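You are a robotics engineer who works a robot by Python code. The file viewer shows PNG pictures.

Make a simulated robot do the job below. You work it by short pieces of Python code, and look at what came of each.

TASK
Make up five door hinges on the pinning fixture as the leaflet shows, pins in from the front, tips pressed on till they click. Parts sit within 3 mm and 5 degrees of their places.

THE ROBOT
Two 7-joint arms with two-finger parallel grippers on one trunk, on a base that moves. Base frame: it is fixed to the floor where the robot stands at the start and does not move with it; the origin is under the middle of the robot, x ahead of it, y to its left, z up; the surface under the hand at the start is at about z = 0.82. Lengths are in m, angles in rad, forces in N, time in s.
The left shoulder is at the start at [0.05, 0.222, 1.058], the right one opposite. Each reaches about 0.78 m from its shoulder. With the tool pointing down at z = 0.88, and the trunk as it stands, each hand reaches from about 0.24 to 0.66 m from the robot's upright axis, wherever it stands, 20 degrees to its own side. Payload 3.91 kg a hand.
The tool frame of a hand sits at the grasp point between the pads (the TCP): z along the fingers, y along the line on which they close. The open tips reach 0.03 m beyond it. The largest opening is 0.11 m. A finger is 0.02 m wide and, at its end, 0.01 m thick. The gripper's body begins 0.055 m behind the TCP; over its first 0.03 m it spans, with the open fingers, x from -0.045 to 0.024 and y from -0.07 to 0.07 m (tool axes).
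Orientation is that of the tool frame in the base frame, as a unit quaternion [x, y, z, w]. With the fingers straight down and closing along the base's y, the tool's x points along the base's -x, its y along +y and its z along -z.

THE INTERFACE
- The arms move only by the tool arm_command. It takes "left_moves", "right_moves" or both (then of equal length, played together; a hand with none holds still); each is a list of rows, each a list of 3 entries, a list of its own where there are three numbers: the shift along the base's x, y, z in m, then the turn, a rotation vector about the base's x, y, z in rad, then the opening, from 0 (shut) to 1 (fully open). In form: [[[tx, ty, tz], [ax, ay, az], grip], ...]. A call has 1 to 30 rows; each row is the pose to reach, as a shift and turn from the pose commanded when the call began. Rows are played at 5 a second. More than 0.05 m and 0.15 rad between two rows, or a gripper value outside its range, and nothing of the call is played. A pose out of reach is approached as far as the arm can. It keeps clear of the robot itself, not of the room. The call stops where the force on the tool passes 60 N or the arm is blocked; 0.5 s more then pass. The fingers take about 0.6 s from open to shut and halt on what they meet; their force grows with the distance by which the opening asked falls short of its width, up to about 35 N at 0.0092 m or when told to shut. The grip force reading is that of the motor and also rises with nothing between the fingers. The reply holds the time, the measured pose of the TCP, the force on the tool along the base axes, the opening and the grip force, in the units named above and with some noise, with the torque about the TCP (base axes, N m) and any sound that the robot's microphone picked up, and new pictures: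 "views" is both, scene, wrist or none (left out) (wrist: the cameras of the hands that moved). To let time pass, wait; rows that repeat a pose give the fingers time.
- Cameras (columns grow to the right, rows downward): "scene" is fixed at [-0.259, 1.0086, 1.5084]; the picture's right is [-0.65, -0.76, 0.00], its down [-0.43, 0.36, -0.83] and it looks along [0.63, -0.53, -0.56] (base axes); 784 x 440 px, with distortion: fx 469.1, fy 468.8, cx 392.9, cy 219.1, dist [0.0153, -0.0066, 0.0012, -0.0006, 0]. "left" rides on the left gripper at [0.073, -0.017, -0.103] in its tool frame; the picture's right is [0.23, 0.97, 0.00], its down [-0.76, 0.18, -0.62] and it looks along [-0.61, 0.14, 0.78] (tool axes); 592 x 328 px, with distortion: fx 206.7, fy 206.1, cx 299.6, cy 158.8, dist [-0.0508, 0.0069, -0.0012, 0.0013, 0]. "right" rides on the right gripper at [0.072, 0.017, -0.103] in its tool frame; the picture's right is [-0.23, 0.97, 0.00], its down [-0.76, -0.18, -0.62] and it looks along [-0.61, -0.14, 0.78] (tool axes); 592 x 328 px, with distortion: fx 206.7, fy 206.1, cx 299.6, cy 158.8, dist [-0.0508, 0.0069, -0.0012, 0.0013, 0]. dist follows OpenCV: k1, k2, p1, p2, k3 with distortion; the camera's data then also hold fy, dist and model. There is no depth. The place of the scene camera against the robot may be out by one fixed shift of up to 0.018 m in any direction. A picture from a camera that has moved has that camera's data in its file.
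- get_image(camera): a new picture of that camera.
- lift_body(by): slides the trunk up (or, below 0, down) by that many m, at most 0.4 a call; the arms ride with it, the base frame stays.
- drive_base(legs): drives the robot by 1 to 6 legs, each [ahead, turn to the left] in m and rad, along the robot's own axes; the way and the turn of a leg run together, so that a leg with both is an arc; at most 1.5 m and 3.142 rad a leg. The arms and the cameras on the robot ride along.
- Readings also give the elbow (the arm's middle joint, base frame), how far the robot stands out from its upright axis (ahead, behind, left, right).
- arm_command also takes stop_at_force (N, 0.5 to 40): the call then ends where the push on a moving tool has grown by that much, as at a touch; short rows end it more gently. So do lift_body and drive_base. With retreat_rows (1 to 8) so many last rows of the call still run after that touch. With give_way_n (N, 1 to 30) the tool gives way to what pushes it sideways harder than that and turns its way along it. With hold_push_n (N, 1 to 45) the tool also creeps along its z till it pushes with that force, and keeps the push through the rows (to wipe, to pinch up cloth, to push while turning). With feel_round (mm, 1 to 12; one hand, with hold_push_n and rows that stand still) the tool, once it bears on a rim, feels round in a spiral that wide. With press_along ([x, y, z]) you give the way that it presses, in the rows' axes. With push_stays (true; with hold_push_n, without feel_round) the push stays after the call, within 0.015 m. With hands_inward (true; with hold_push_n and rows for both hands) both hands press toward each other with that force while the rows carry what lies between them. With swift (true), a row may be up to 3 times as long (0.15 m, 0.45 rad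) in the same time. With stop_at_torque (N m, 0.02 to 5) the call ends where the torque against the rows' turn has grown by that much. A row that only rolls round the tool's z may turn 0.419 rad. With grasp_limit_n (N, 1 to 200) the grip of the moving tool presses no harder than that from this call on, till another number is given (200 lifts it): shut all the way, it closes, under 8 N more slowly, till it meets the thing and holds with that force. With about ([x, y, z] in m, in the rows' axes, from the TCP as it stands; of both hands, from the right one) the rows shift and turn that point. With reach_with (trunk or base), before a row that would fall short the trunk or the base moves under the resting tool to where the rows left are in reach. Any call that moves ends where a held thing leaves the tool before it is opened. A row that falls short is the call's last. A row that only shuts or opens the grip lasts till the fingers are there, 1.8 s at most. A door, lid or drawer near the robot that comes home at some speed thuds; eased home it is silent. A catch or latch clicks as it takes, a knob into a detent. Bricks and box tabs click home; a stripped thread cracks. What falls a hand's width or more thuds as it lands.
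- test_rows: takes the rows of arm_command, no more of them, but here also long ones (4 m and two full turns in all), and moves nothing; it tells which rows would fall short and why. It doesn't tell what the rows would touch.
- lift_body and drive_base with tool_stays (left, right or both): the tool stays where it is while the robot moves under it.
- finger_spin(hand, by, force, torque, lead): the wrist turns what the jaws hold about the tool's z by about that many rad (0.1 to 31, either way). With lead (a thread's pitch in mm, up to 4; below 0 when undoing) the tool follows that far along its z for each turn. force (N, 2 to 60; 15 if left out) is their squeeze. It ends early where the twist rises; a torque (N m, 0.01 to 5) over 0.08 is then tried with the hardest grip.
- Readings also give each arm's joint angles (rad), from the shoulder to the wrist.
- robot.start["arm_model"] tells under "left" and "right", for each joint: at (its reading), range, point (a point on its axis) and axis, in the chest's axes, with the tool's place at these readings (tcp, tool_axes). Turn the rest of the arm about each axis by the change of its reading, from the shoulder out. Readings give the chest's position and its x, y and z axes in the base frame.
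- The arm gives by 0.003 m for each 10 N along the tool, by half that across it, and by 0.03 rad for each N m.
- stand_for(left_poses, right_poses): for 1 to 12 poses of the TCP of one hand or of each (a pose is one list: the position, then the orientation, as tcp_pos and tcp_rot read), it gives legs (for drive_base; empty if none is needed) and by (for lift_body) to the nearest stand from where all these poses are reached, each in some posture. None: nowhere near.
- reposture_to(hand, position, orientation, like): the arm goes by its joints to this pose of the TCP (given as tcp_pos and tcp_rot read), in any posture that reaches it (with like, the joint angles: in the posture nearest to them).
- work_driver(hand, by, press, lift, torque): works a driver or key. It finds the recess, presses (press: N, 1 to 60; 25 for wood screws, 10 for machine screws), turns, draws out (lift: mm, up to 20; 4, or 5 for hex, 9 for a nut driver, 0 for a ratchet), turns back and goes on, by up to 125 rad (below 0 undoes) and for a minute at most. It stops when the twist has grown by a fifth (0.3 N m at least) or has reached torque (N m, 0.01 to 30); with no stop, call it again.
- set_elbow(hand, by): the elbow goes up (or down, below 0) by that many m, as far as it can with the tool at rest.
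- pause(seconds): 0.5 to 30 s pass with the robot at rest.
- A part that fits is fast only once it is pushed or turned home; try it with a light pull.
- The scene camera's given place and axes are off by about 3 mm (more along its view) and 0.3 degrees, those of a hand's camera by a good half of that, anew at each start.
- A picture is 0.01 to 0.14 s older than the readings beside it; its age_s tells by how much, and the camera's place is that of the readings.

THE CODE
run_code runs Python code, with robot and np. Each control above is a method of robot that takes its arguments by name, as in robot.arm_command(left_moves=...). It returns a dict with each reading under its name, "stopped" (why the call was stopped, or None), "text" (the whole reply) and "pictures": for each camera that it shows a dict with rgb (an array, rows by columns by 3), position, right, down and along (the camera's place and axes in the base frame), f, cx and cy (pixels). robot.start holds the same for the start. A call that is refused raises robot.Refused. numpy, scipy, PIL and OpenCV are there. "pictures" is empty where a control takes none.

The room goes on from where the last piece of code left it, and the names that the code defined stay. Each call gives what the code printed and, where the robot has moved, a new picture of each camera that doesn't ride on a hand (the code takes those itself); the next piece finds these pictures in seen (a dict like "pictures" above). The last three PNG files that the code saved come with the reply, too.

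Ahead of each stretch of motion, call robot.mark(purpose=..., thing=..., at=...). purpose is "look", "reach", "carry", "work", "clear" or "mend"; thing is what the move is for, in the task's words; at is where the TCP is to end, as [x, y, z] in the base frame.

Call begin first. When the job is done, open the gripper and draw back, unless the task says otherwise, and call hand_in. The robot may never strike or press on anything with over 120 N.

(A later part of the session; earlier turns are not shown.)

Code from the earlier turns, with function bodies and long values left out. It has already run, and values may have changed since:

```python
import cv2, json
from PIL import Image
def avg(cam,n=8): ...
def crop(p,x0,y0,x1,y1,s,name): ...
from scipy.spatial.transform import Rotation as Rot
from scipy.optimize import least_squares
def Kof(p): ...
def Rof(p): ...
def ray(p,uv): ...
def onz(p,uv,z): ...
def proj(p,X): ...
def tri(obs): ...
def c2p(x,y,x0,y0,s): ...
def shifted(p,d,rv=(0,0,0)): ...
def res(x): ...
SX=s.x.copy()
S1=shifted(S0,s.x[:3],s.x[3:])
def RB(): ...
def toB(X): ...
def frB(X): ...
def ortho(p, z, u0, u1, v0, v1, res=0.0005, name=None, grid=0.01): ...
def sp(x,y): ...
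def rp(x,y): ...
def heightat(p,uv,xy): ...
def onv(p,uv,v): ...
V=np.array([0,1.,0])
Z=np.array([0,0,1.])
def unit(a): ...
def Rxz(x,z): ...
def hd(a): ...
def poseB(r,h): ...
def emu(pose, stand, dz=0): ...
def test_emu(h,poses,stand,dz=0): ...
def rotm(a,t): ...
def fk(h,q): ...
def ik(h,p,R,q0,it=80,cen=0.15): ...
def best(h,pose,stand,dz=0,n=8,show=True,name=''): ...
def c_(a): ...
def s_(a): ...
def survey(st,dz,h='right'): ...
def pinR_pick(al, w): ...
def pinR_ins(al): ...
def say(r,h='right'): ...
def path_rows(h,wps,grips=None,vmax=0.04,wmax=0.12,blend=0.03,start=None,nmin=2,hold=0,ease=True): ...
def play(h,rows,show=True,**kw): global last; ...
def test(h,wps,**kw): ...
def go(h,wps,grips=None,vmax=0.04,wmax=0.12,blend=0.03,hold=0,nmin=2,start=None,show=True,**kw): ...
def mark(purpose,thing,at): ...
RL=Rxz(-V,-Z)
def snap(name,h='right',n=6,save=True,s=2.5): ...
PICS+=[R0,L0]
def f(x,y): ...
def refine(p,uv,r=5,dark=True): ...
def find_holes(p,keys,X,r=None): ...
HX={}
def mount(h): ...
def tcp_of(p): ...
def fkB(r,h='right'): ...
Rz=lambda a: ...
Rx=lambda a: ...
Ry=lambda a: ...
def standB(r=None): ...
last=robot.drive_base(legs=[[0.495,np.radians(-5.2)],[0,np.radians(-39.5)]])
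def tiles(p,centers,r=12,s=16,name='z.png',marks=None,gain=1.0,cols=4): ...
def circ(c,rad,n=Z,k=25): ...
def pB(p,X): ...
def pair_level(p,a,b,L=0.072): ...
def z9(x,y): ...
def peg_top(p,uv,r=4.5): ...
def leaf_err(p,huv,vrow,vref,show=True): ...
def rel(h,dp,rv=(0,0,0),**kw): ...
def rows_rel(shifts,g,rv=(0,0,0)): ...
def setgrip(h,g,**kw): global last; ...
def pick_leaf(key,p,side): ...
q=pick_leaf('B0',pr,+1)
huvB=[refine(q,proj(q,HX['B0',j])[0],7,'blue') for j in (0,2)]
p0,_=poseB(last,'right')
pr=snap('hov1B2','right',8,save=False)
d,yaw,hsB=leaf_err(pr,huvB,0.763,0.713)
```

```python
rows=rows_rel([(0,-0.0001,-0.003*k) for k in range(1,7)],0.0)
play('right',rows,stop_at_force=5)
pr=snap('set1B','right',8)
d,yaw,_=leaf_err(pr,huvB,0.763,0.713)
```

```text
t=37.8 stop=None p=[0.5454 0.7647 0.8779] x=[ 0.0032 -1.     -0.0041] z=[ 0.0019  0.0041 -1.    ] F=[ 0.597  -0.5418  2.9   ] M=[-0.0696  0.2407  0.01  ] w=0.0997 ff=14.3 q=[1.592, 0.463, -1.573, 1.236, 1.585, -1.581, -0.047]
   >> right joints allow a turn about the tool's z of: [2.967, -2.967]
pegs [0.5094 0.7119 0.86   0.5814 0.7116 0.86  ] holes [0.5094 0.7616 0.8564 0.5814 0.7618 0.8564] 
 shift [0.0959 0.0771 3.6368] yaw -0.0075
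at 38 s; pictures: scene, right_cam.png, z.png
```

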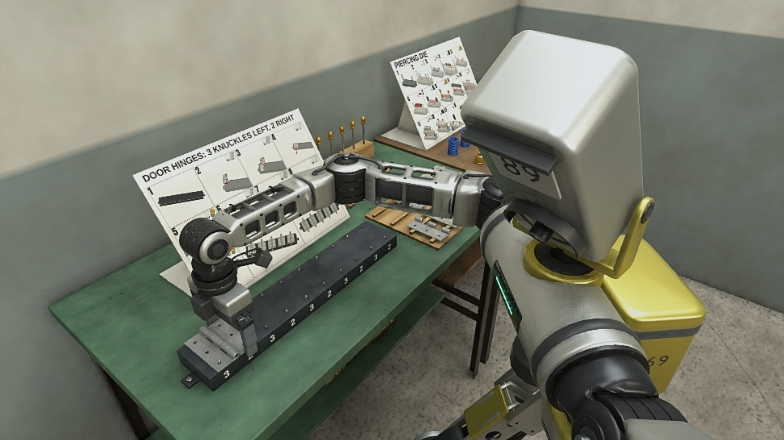

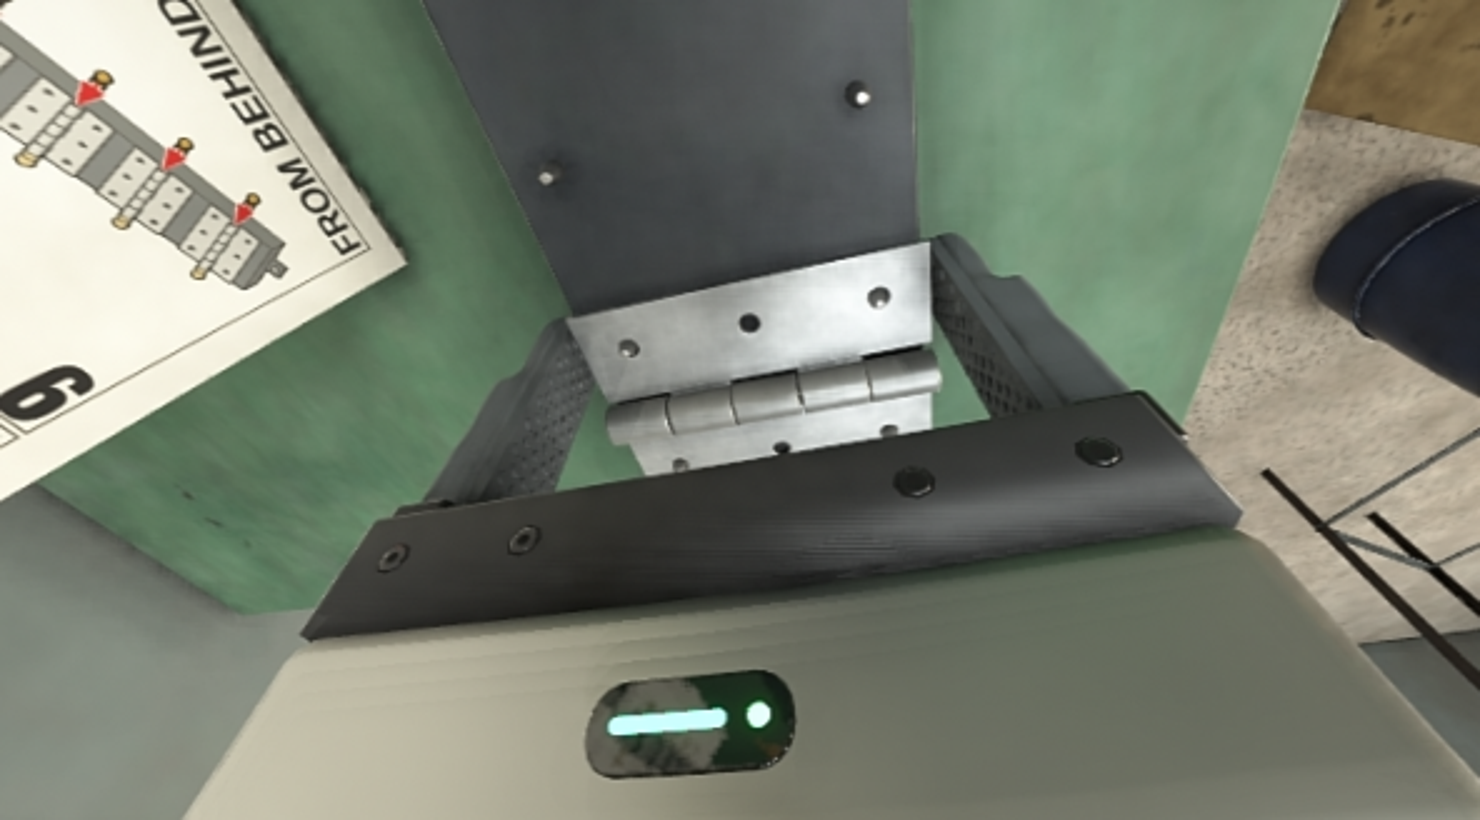

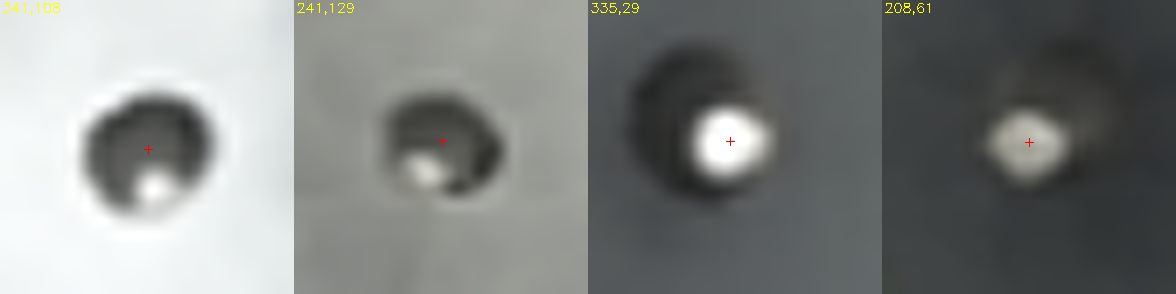

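```python
PN={p['name']:p for p in PICS}
g=PN['gripB0']
hA=[refine(g,f(*u),7,'blue') for u in [(1322,268),(1186,292)]]
print(pair_level(g,hA[0],hA[1],0.036))
crop(g,395,50,592,130,8,'z.png')
crop(g,0,50,200,205,7,'z2.png')
crop(PN['hovA4'],0,160,140,328,7,'z3.png')
```

```text
[[0.4253 0.2574 0.8377]
 [0.4613 0.2572 0.8377]]
at 38 s; pictures: z.png, z2.png, z3.png
```

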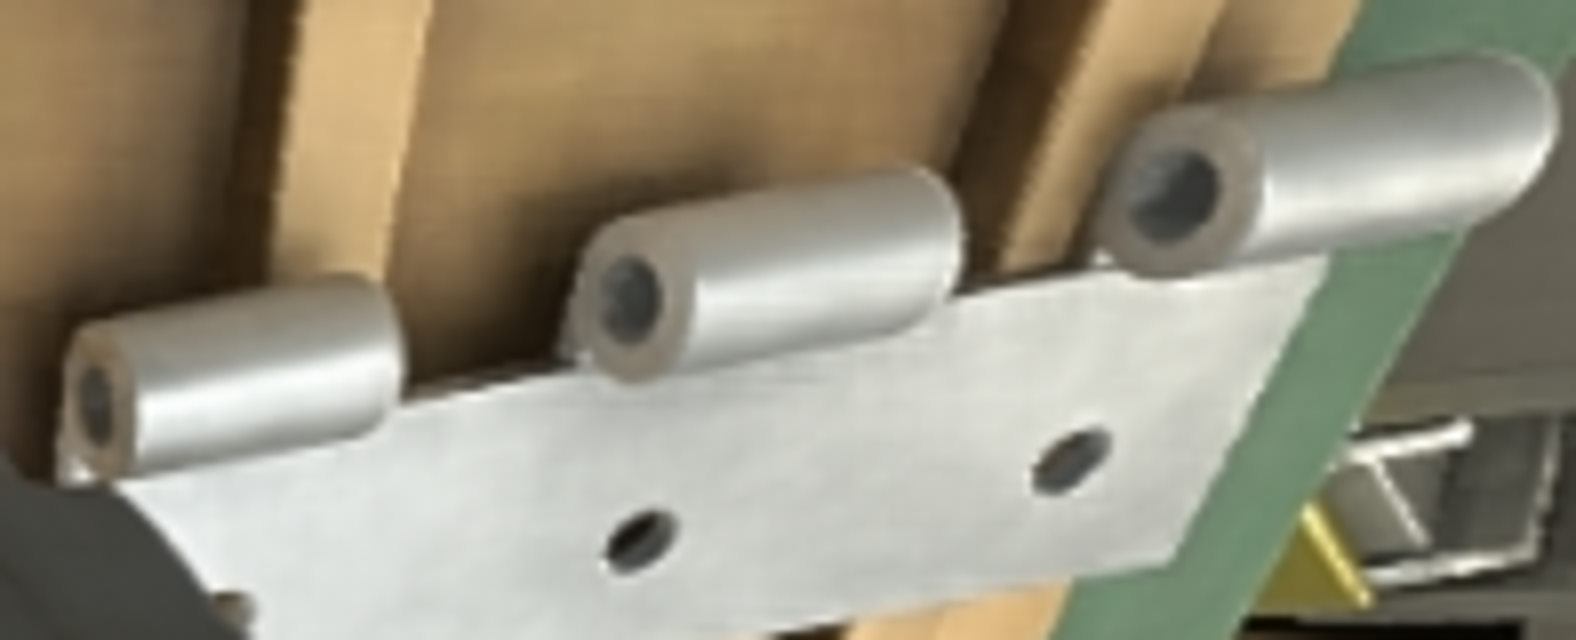

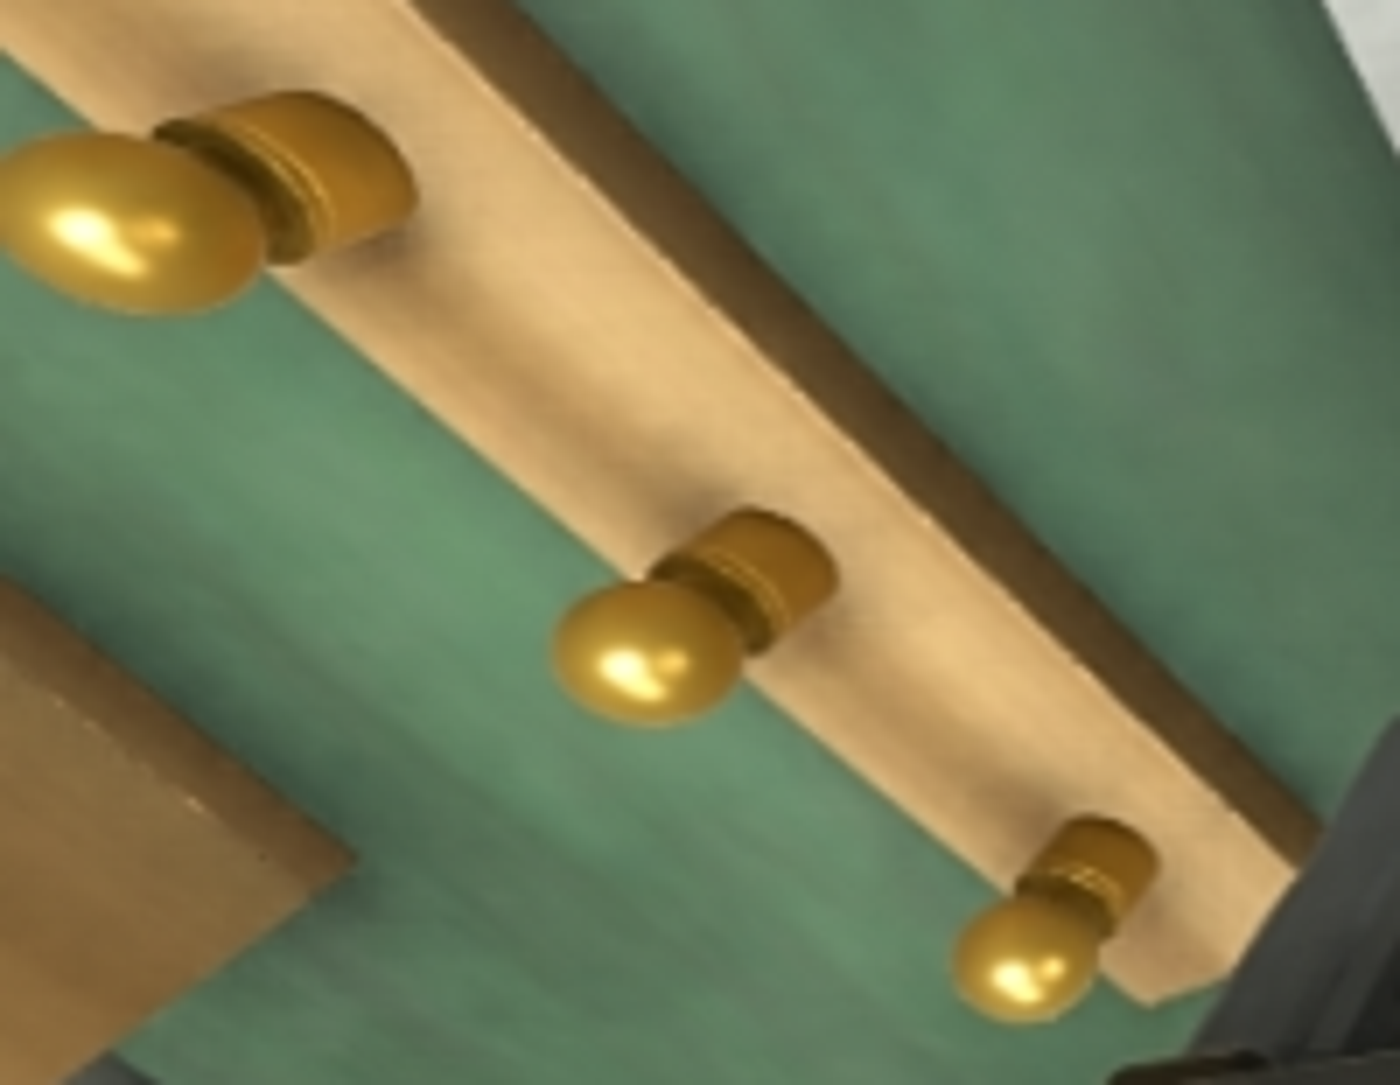

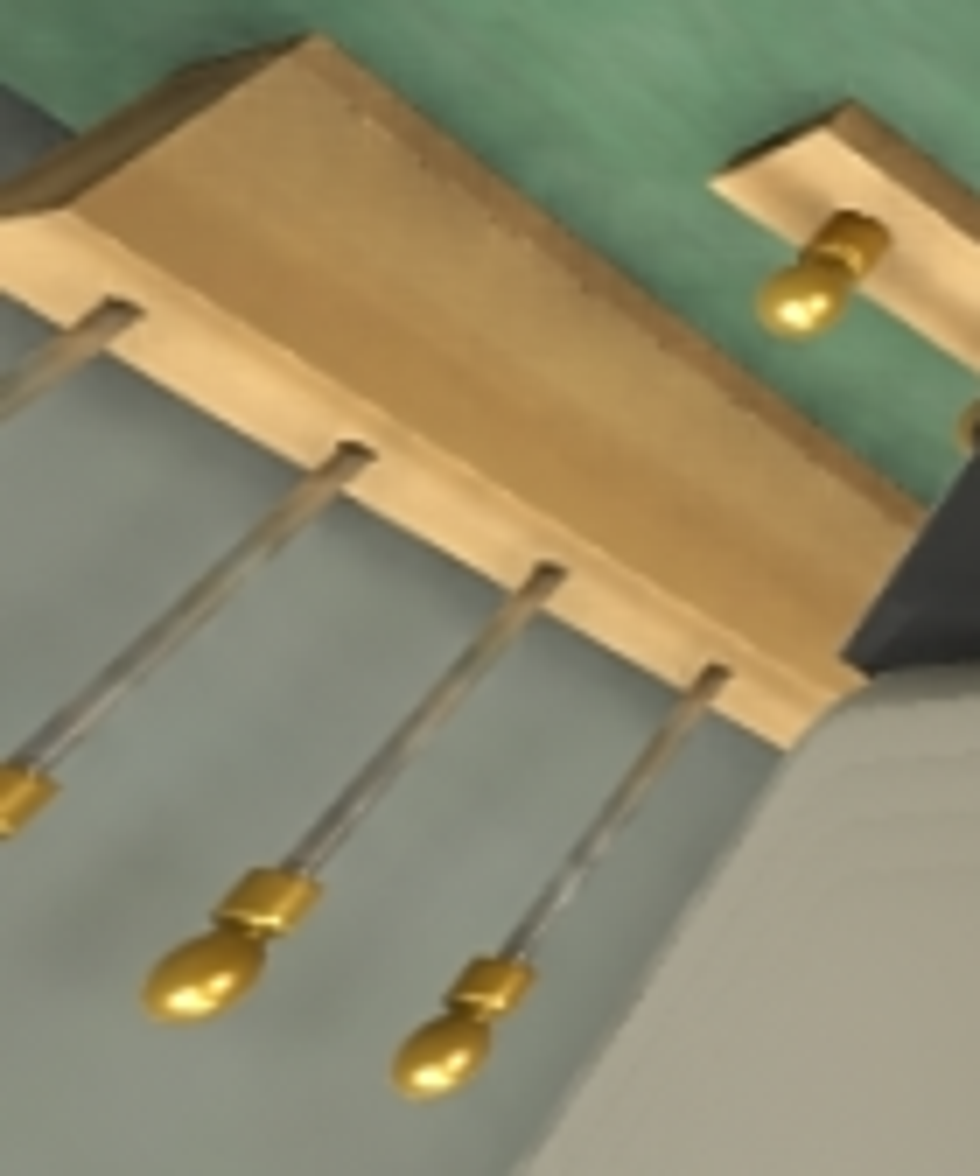

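```python
def plane_view(p,c,ex,ey,half=(0.02,0.02),res=0.00008,gain=1.0,grid=0.005,label=''):
    """picture of the plane through bench point c; ex to the right, ey up"""
    xs=np.arange(-half[0],half[0]+1e-9,res); ys=np.arange(half[1],-half[1]-1e-9,-res)
    Xg,Yg=np.meshgrid(xs,ys)
    X=np.array(c)+Xg.ravel()[:,None]*unit(ex)+Yg.ravel()[:,None]*unit(ey)
    uv=pB(p,X).astype(np.float32)
    w=cv2.remap(p['rgb'].astype(np.float32),uv[:,0].reshape(Xg.shape),uv[:,1].reshape(Xg.shape),cv2.INTER_CUBIC)
    w=np.clip(w*gain,0,255).astype(np.uint8).copy()
    if grid:
        for a in np.arange(-np.floor(half[0]/grid+1e-6)*grid,half[0]+1e-9,grid):
            for b in np.arange(-np.floor(half[1]/grid+1e-6)*grid,half[1]+1e-9,grid):
                z0=abs(a)<1e-6 and abs(b)<1e-6
                cv2.drawMarker(w,(int(round((a+half[0])/res)),int(round((half[1]-b)/res))),(255,0,0) if z0 else (0,255,255),0,15 if z0 else 5,1)
    cv2.putText(w,label,(2,12),0,0.45,(255,255,0),1)
    return w
def face_view(p,c,up=Z,**kw):
    d=unit(np.array(c)-toB(p['position'])); ex=unit(np.cross(d,up)); ey=np.cross(ex,d)
    return plane_view(p,c,ex,ey,**kw),np.degrees(np.arccos(abs(d@unit(up))))
def save(ims,name='z.png',cols=9):
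    ims=list(ims)
    while len(ims)>cols and len(ims)%cols: ims.append(ims[0]*0)
    Image.fromarray(np.vstack([np.hstack(ims[i:i+cols]) for i in range(0,len(ims),cols)])).save(name)
# knuckle end faces of A0 (far faces at u = centre-30.5, +9.5, +50)
save([plane_view(g,(0.4613+du,0.2573-0.025,0.8377+0.0035),V,Z,half=(0.012,0.012),res=0.00005,grid=0.002,gain=1.3) for du in (-0.0305,0.0097,0.05)],'z.png')
# tips: triangulate ball centres
def z7(x,y): return c2p(x,y,0,50,7)
hb=PN['hovB0']
for a,b,c in [(z7(1026,958),f(412,388),sp(527,1067)),(z7(648,651),f(302,287),sp(632,970)),(z7(122,222),f(163,152),sp(732,878))]:
    X,e=tri([(g,a),(hb,b),(S1,c)]); print(toB(X),e)
h4=PN['hovA4']
def z77(x,y): return c2p(x,y,0,160,7)
X,e=tri([(h4,z77(802,299)),(S1,sp(918,710))]); print('tip4',toB(X),e)
for a,b in [(z77(440,1055),sp(307,342)),(z77(203,975),sp(443,279))]:
    X,e=tri([(h4,a),(S1,b)]); print('pin ball',toB(X),e)
for a,b in [(z77(714,671),sp(326,660)),(z77(548,572),sp(459,593)),(z77(353,452),sp(586,522)),(z77(120,310),sp(707,461))]:
    X,e=tri([(h4,a),(S1,b)]); print('pin base',toB(X),e)
```

```text
[0.7168 0.2572 0.8468] [array([ 1.58, -1.31]), array([-1.07,  1.  ]), array([ 0.02, -0.1 ])]
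[0.7265 0.21   0.8472] [array([ 1.54, -0.65]), array([-0.83,  0.4 ]), array([-0.01, -0.11])]
[0.7355 0.163  0.8477] [array([2.81, 0.04]), array([-1.66,  0.01]), array([ 0.03, -0.07])]
tip4 [0.7536 0.069  0.848 ] [array([-0.11,  0.07]), array([0.02, 0.05])]
pin ball [0.8599 0.1673 0.9532] [array([-0.25,  0.2 ]), array([0.01, 0.1 ])]
pin ball [0.8599 0.1194 0.9529] [array([-0.42,  0.29]), array([0.01, 0.14])]
pin base [0.8615 0.1681 0.869 ] [array([ 0.12, -0.09]), array([-0.02, -0.07])]
pin base [0.8611 0.1201 0.869 ] [array([ 0.34, -0.22]), array([-0.04, -0.15])]
pin base [0.8607 0.0716 0.8697] [array([-0.23,  0.13]), array([0.02, 0.09])]
pin base [0.8602 0.024  0.8697] [array([-0.09,  0.04]), array([0.01, 0.03])]
at 38 s; pictures: z.png
```

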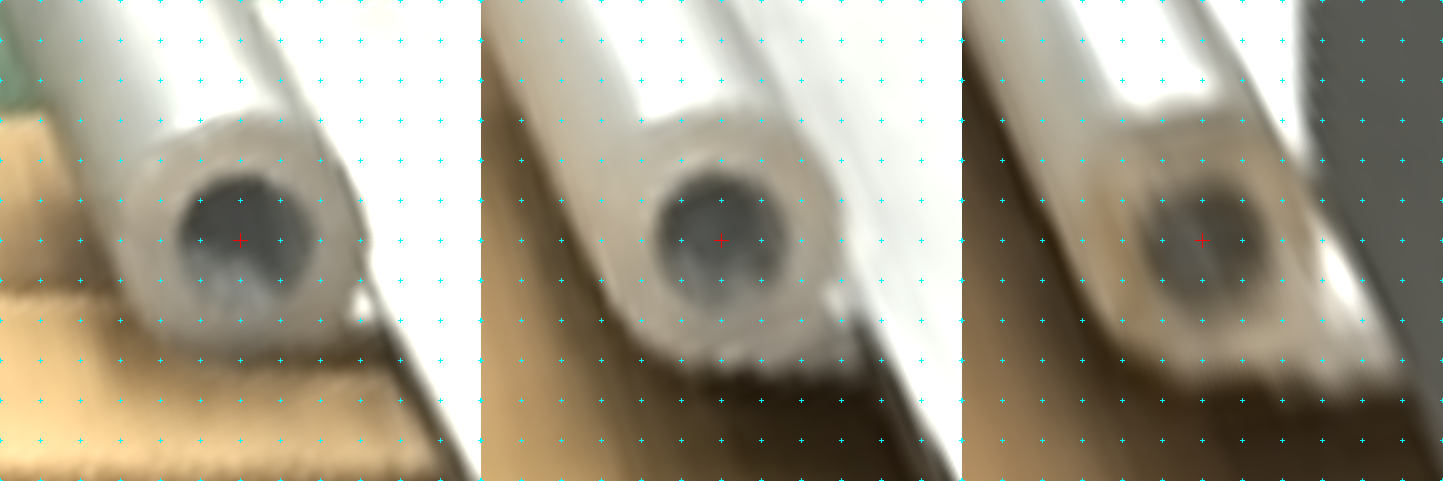

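```python
ims=[]
for p,uv,z in [(g,z7(1026,958),0.848),(g,z7(648,651),0.848),(hb,f(163,152),0.847)]:
    c=toB(onz(p,[uv],z))[0]
    d=c-toB(p['position']); d[2]=0; ex=np.cross(unit(d),Z)
    w,a=face_view(p,c,half=(0.014,0.03),res=0.0001,grid=0.002); ims.append(w); print(c,a)
for uv,v in [(z77(440,1055),0.1673),(z77(203,975),0.1194)]:
    c=onv(h4,uv,v); w,a=face_view(h4,c,half=(0.014,0.03),res=0.0001,grid=0.002); ims.append(w); print(c,a)
save(ims)
```

```text
[0.7177 0.2574 0.848 ] 56.59367703164877
[0.727  0.2099 0.848 ] 55.064840365427216
[0.735  0.1633 0.847 ] 48.77572467855915
[0.8596 0.1673 0.9529] 81.16555138039139
[0.8596 0.1194 0.9526] 80.69159414952888
at 38 s; pictures: z.png
```

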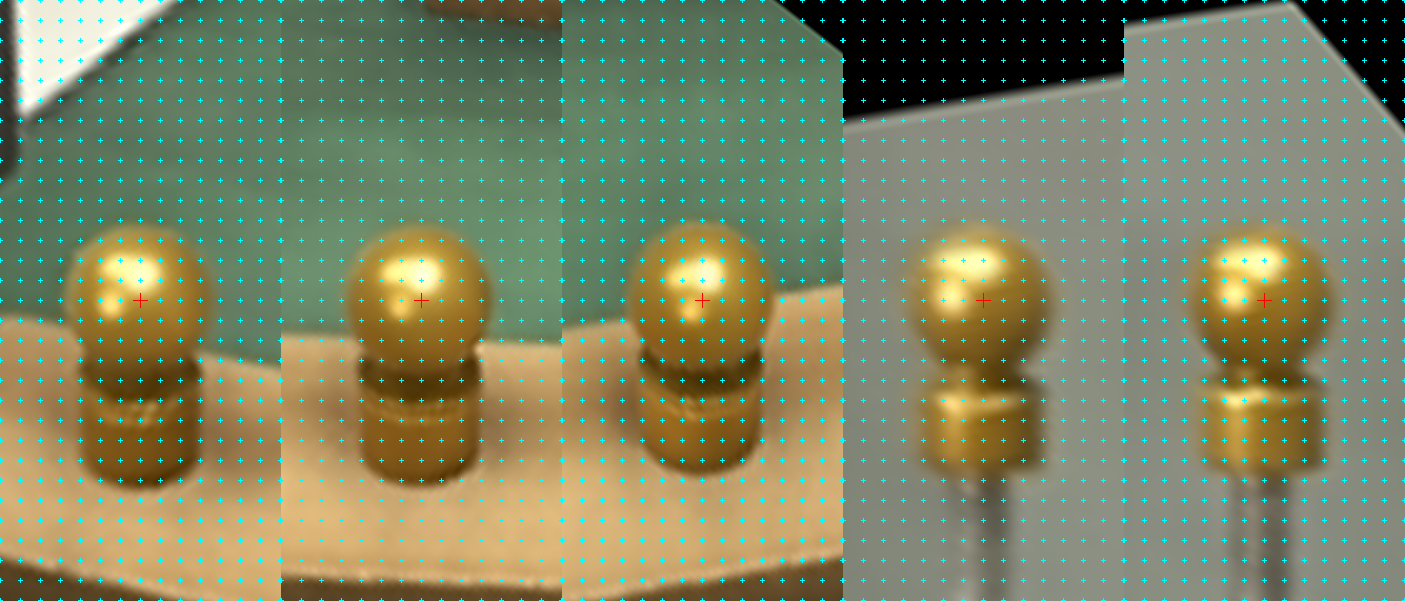

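```python
AL=55; WP=10; EG=0.022
RP=pinR_pick(AL,WP); RI=pinR_ins(AL)
def atG(G,R,e=EG): return (np.array(G,float)-e*R[:,2],R)
p0,_=poseB(last,'right')
pin0=np.array([0.861,0.216,0.895])
Rm1=Rz(-25)@RL
Rm2=Rot.from_matrix(np.array([Rz(-55)@RL,RP])).mean().as_matrix()
wP=[(p0+[0,0,0.045],RL),((0.53,0.52,0.95),Rm1),((0.62,0.22,0.95),Rm2),atG(pin0-0.045*hd(WP),RP)]
wI=[atG(pin0,RP),atG(pin0+[0,0,0.055],RP),atG((0.66,0.2,0.985),Rz(15)@pinR_pick(35,WP)),((0.48,0.45,0.99),RL),atG((0.40,0.787,0.90),RI),atG((0.42,0.787,0.859),RI),atG((0.48,0.787,0.859),RI)]
test('right',wP); test('right',wP+wI)
```

```text
TEST: every row is in reach
TEST: every row is in reach
at 38 s; pictures: scene
```

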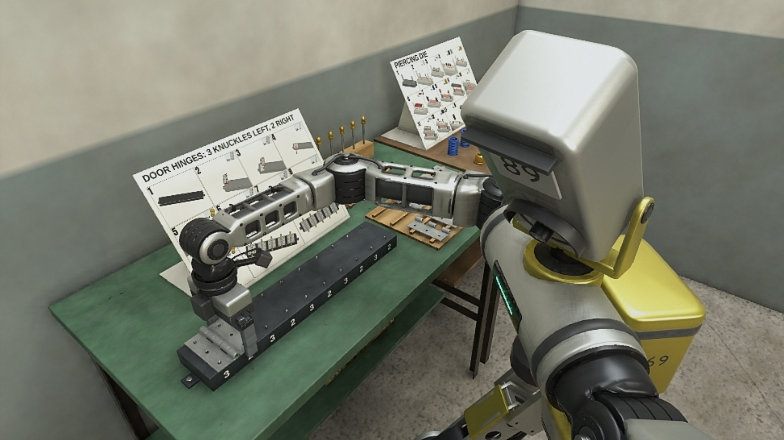

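```python
import itertools
def scene(n=8):
    return shifted(avg('scene',n),SX[:3],SX[3:])
def boxpts(lo,hi,n=4): return np.array(list(itertools.product(*[np.linspace(a,b,n) for a,b in zip(lo,hi)])))
def hand_pts(w=0.11,h='right',parts=False):
    t,Rm=mount('right')
    cam=boxpts((-0.022,-0.022,-0.032),(0.022,0.022,0.002),3)@Rm.T+t
    if h=='left': cam=cam*[1,-1,1]
    fg=[boxpts((-.01,w/2,0.0),(.01,w/2+.01,0.03),3),boxpts((-.01,w/2,-0.055),(.01,w/2+.016,0.0),3)]
    fg=np.vstack(fg+[a*[1,-1,1] for a in fg])
    body=boxpts((-0.045,-0.07,-0.125),(0.024,0.07,-0.055),5)
    a=np.linspace(0,2*np.pi,13)
    wr=np.vstack([np.c_[0.052*np.cos(a),0.052*np.sin(a),np.full(13,z)] for z in (-0.13,-0.16,-0.19,-0.23)])
    return dict(finger=fg,body=body,cam=cam,wrist=wr)
def sd_box(X,lo,hi):
    c=(np.array(lo)+hi)/2;hh=(np.array(hi)-lo)/2;q=np.abs(X-c)-hh
    return np.linalg.norm(np.maximum(q,0),axis=1)+np.minimum(q.max(1),0)
TIPS=[np.array([0.7168,0.2572,0])+k*np.array([0.0094,-0.0471,0]) for k in range(5)]
PINS=[np.array([0.8617,0.216-0.048*k,0]) for k in range(5)]
have_tips=[1]*5; have_pins=[1]*5
def obst(X):
    o={}
    o['table']=sd_box(X,(0.372,-0.6,0.78),(0.95,0.93,0.82))
    o['tray']=sd_box(X,(0.40,-0.06,0.82),(0.632,0.28,0.846))
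    o['fixture']=sd_box(X,(0.494,0.335,0.82),(0.595,0.845,0.866))
    o['block']=sd_box(X,(0.84,-0.005,0.82),(0.885,0.245,0.869))
    o['wall']=0.95-X[:,0]
    n1=-(X[:,0]-0.655)*c_(30.5)+(X[:,2]-0.82)*s_(30.5); n2=(X[:,0]-0.86)*c_(10)+(X[:,2]-0.82)*s_(10)
    o['leaflet']=np.max([n1,n2,X[:,2]-1.085,0.31-X[:,1],X[:,1]-0.737],axis=0)
    for k in range(5):
        if have_tips[k]: o['tip%d'%k]=sd_box(X,TIPS[k]+[-.007,-.007,0.82],TIPS[k]+[.007,.007,0.855])
        if have_pins[k]: o['pin%d'%k]=sd_box(X,PINS[k]+[-.007,-.007,0.86],PINS[k]+[.007,.007,0.961])
    return o
def clear(h,wps,grips=None,extra=None,lim=0.025,**kw):
    rows=path_rows(h,wps,grips,**kw); p0,R0_=kw.get('start') or poseB(last,h); worst={}
    for i,(a,b,g_) in enumerate(rows):
        p=p0+toB(a);R=Rot.from_rotvec(toB(b)).as_matrix()@R0_
        H=hand_pts(0.11*g_,h)
        if extra is not None: H['held']=extra
        for n,P_ in H.items():
            for k,dd in obst(P_@R.T+p).items():
                m=dd.min()
                if m<lim and m<worst.get((n,k),(9,))[0]: worst[n,k]=(round(m,4),i)
    print(len(rows),'rows; near:',worst)
Sx=scene(); tp,Rt=tcp_of(PICS[-1])
im=np.clip(Sx['rgb'],0,255).astype(np.uint8)[220:390,160:310]; s=7
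im=cv2.resize(im,None,fx=s,fy=s,interpolation=cv2.INTER_CUBIC)
for n,P_ in hand_pts(0.1).items():
    uv=(pB(Sx,P_@Rt.T+tp)-[160,220]+.5)*s
    cv2.polylines(im,[cv2.convexHull(uv.astype(np.int32))],True,(255,0,0),1)
Image.fromarray(im).save('z.png')
clear('right',wP,[1,0.8,0.3,0.25])
```

```text
22 rows; near: {('finger', 'fixture'): (np.float64(-0.0024), 0), ('finger', 'block'): (np.float64(0.0226), 21), ('finger', 'pin1'): (np.float64(0.0248), 21)}
at 38 s; pictures: z.png
```

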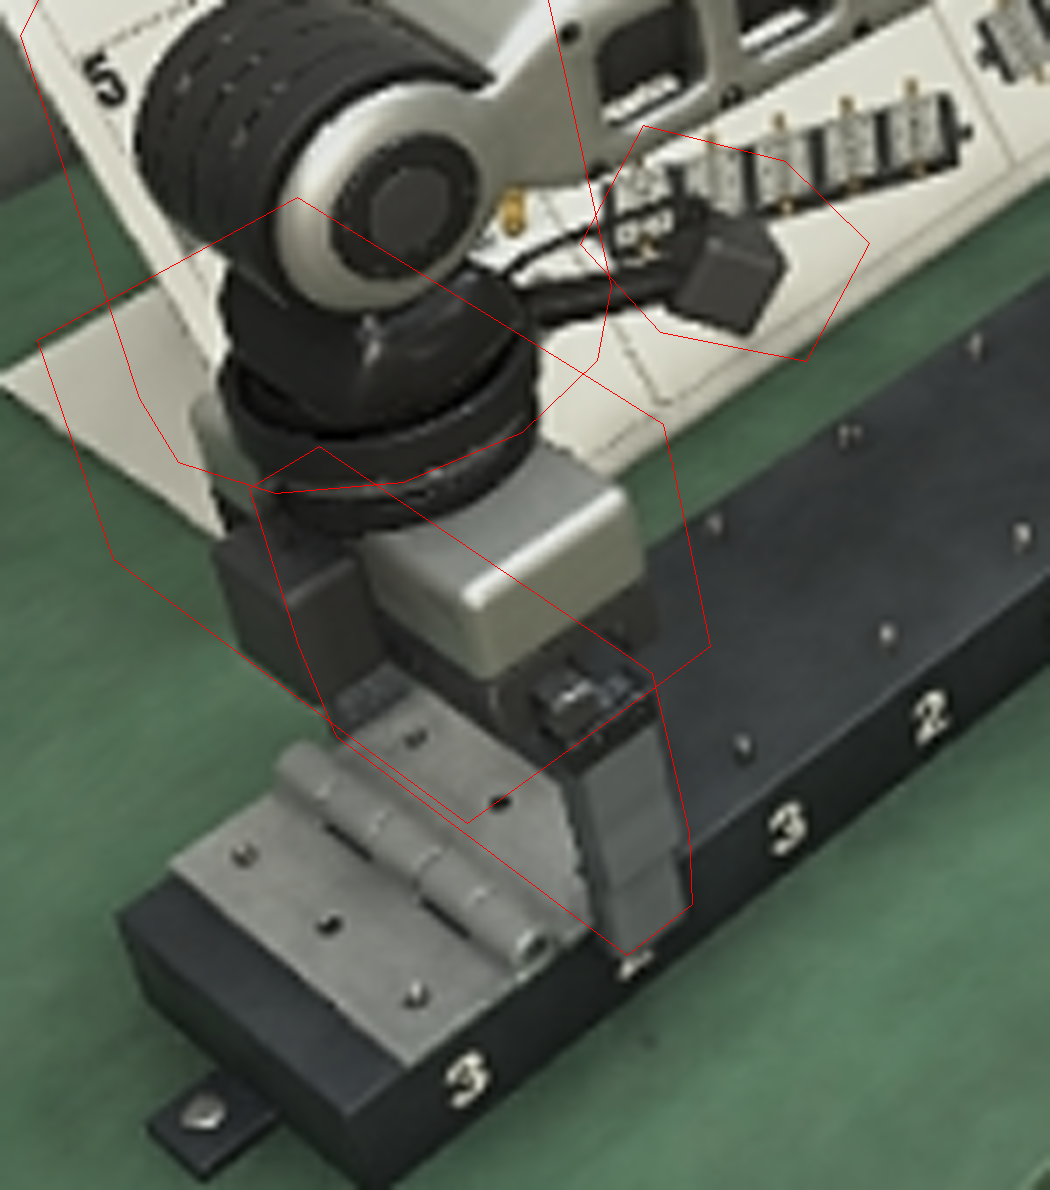

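```python
mark('clear','2-knuckle leaf',p0+[0,0,0.045])
setgrip('right',1.0)
pr=snap('rel1B','right',8,save=False)
mark('reach','pin',atG(pin0,RP)[0])
go('right',wP,[1,0.8,0.3,0.25],vmax=0.045,wmax=0.135); print(toB(last['right_elbow']))
pr=snap('prePin0','right',8); print(tcp_of(pr))
```

```text
t=43.4 stop=None p=[0.7984 0.2028 0.904 ] x=[-0.565  -0.0936 -0.8197] z=[ 0.8075  0.1415 -0.5727] F=[-0.4338 -0.1089 -1.3   ] M=[-0.0217 -0.0054  0.02  ] w=0.0296 ff=0.1 q=[1.998, 1.958, -1.93, 1.48, 1.236, -0.646, 0.218]
   >> right joints allow a turn about the tool's z of: [3.142, -3.316]
[0.3635 0.1097 1.0117]
(array([0.8   , 0.2017, 0.9054]), array([[-0.566 , -0.1695,  0.8068],
       [-0.0937,  0.9855,  0.1414],
       [-0.819 ,  0.0044, -0.5737]]))
at 43 s; pictures: scene, right_cam.png
```

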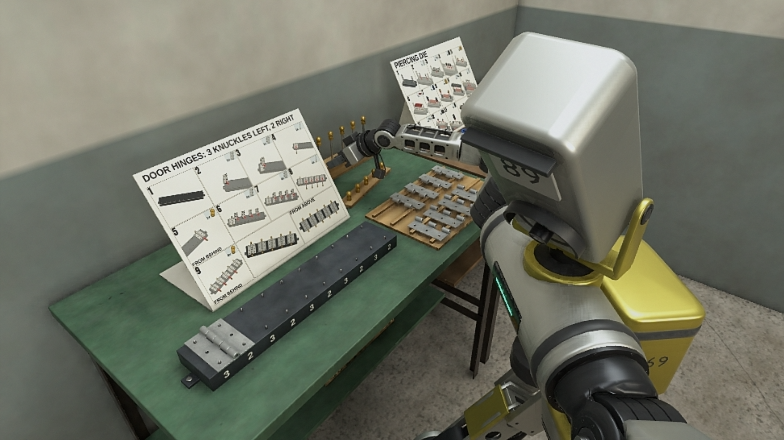

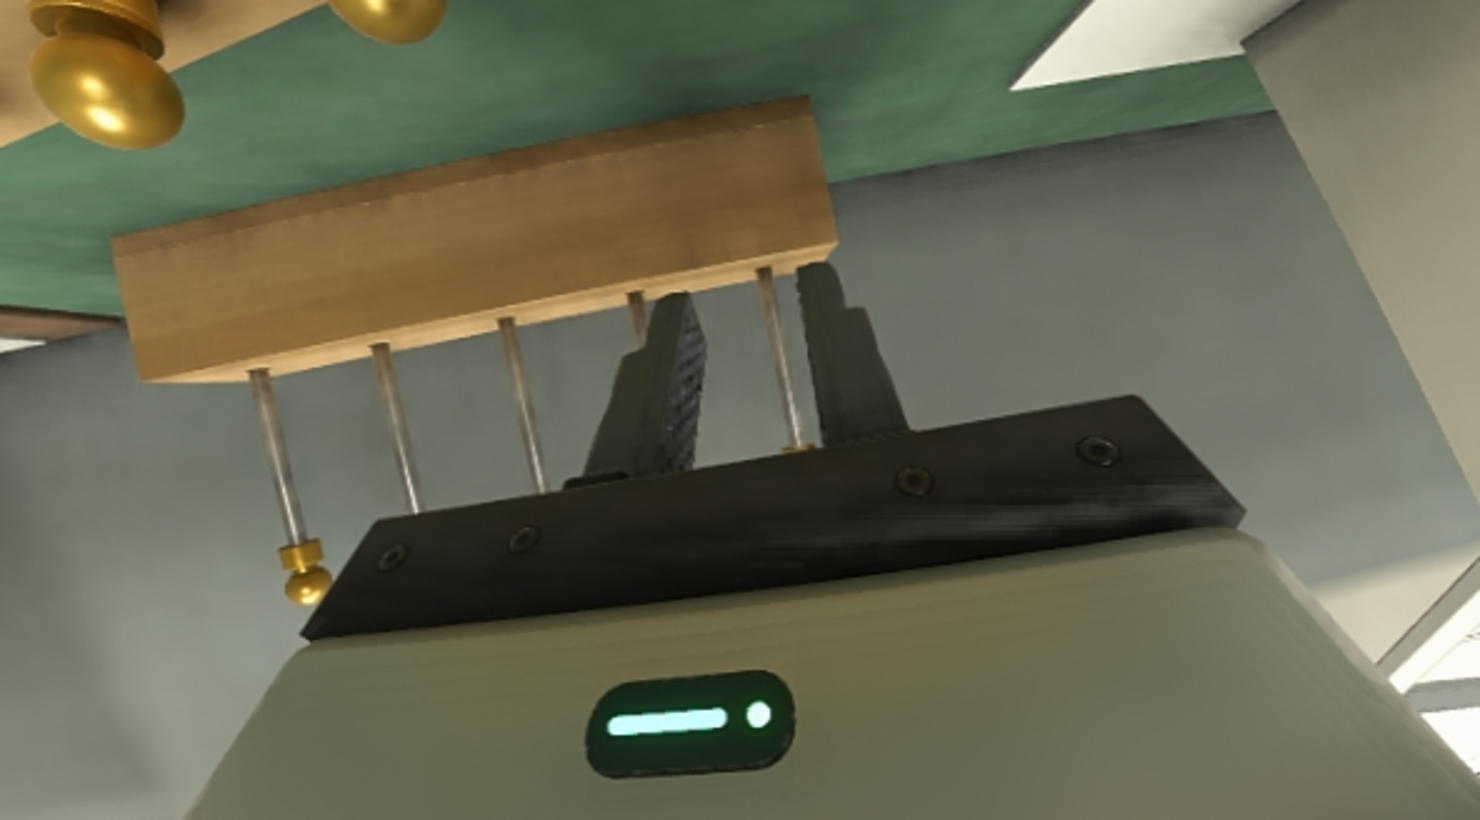

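```python
from scipy.ndimage import map_coordinates, gaussian_filter1d
def sample(p,X):
    uv=pB(p,X); return np.stack([map_coordinates(p['rgb'][:,:,c],[uv[:,1],uv[:,0]],order=3,mode='nearest') for c in range(3)],-1)
def rod_edges(p,c,axis,s0,s1,rad=0.003,search=0.005,show=False):
    """lateral offset of a rod from the line c+s*axis (s0..s1), seen from p. returns point on rod's centre plane, width"""
    axis=unit(axis); o=toB(p['position']); m=np.array(c)+axis*(s0+s1)/2
    ex=unit(np.cross(m-o,axis)); xs=np.arange(-(rad+search+0.002),rad+search+0.002,0.00005); ss=np.linspace(s0,s1,15)
    X=np.array(c)+xs[None,:,None]*ex+ss[:,None,None]*axis
    I=sample(p,X.reshape(-1,3)).reshape(len(ss),len(xs),3).mean(0)
    gI=np.linalg.norm(gaussian_filter1d(I,3,axis=0,order=1),axis=1)
    k=int(round(2*rad/0.00005)); sc=np.sqrt(gI[:-k]*gI[k:]); i=sc.argmax()
    def pk(i):
        a=max(0,i-8); j=a+gI[a:i+9].argmax(); return xs[j]
    a,b=pk(i),pk(i+k)
    return m+ex*(a+b)/2,b-a,(a+b)/2
pp=PICS[-1]
def pin_dirs(p,ks,guess):
    out=[]
    for k in ks:
        c=np.array([guess[k][0],guess[k][1],0.0])
        m,w,off=rod_edges(p,c,Z,0.873,0.881); out.append(m); print(k,m,round(w,4),round(off,4))
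    return np.array(out)
def fit_row(p,ks,ms,pitch=0.048,ang=None):
    o=toB(p['position'])[:2]; dd=ms[:,:2]-o; n=np.c_[-dd[:,1],dd[:,0]]/np.linalg.norm(dd,axis=1)[:,None]
    def res(x):
        a=x[2] if ang is None else ang
        P_=x[:2]+np.outer(ks,[np.sin(a),-np.cos(a)])*pitch; return np.r_[((P_-o)*n).sum(1)*1000,1e-3*x[2]]
    s=least_squares(res,[0.861,0.216,0.0]); print('row',s.x,'res mm',s.fun); return s.x
ms=pin_dirs(pp,range(5),PINS); row=fit_row(pp,range(5),ms)
for k in range(5): PINS[k]=np.r_[row[:2]+k*0.048*np.array([np.sin(row[2]),-np.cos(row[2])]),0]
save([plane_view(pp,PINS[k]+[0,0,0.91],-V,Z,half=(0.014,0.055),res=0.000125,grid=0.005) for k in range(5)])
for k in (0,2,3,4): print(k,rod_edges(pp,PINS[k],Z,0.872,0.88)[1:],rod_edges(pp,PINS[k],Z,0.92,0.93)[1:])
```

```text
0 [0.8618 0.2154 0.877 ] 0.0052 0.0006
1 [0.8617 0.1681 0.877 ] 0.0062 -0.0002
2 [0.8616 0.1197 0.877 ] 0.0053 0.0003
3 [0.8616 0.0719 0.877 ] 0.0054 0.0001
4 [0.8613 0.0236 0.877 ] 0.0058 0.0006
row [ 0.8634  0.2157 -0.0117] res mm [ 0.0988 -0.2847  0.2863 -0.0903 -0.009  -0.    ]
0 (np.float64(0.005249999999999968), np.float64(0.00012499999999993853)) (np.float64(0.006399999999999961), np.float64(-0.006400000000000022))
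2 (np.float64(0.0051999999999999685), np.float64(0.00039999999999993686)) (np.float64(0.005299999999999968), np.float64(0.0004999999999999363))
3 (np.float64(0.005299999999999968), np.float64(9.999999999993868e-05)) (np.float64(0.0056999999999999655), np.float64(0.00019999999999993807))
4 (np.float64(0.005799999999999965), np.float64(-0.00010000000000006011)) (np.float64(0.006049999999999963), np.float64(-0.00022500000000005935))
at 43 s; pictures: z.png
```

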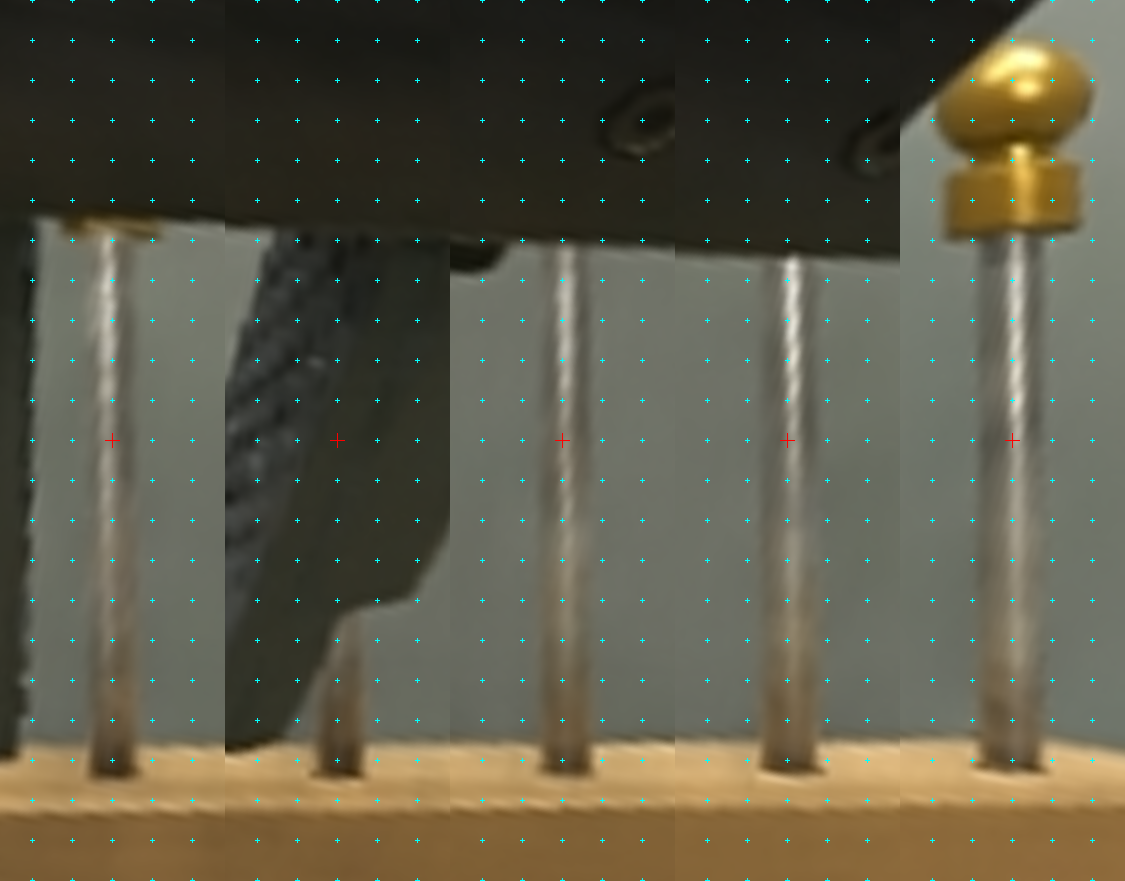

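```python
GT=np.array([0,-0.0006,EG])
tp,Rt=tcp_of(pp); G=tp+Rt@GT
d=np.r_[PINS[0][:2],0.895]-G; print(d)
rel('right',d,vmax=0.02,stop_at_force=6)
p2=snap('atPin0','right',8); tp,Rt=tcp_of(p2); print('G',tp+Rt@GT)
save([plane_view(p2,PINS[k]+[0,0,0.90],-V,Z,half=(0.014,0.045),res=0.000125,grid=0.005) for k in range(5)])
ms=pin_dirs(p2,range(5),PINS); row2=fit_row(p2,range(5),ms)
```

```text
[0.0455 0.0115 0.0022]
t=45.7 stop=None p=[0.8436 0.2142 0.9066] x=[-0.5673 -0.0935 -0.8182] z=[ 0.8059  0.1414 -0.5749] F=[-0.6282 -0.9876  0.6   ] M=[ 0.0184  0.0369 -0.02  ] w=0.0281 ff=0.2 q=[1.993, 1.777, -2.007, 1.269, 1.363, -0.572, 0.169]
   >> right joints allow a turn about the tool's z of: [2.793, -3.142]
G [0.8634 0.2165 0.8953]
0 [0.8634 0.2154 0.877 ] 0.006 0.0002
1 [0.8628 0.1674 0.877 ] 0.0056 0.0003
2 [0.8623 0.1197 0.877 ] 0.0054 0.0
3 [0.8619 0.0719 0.877 ] 0.0058 -0.0003
4 [0.8618 0.0242 0.877 ] 0.0058 -0.0008
row [ 0.8628  0.2154 -0.002 ] res mm [ 0.0023  0.0119 -0.0564  0.0722 -0.0296 -0.    ]
at 46 s; pictures: scene, right_cam.png, z.png
```

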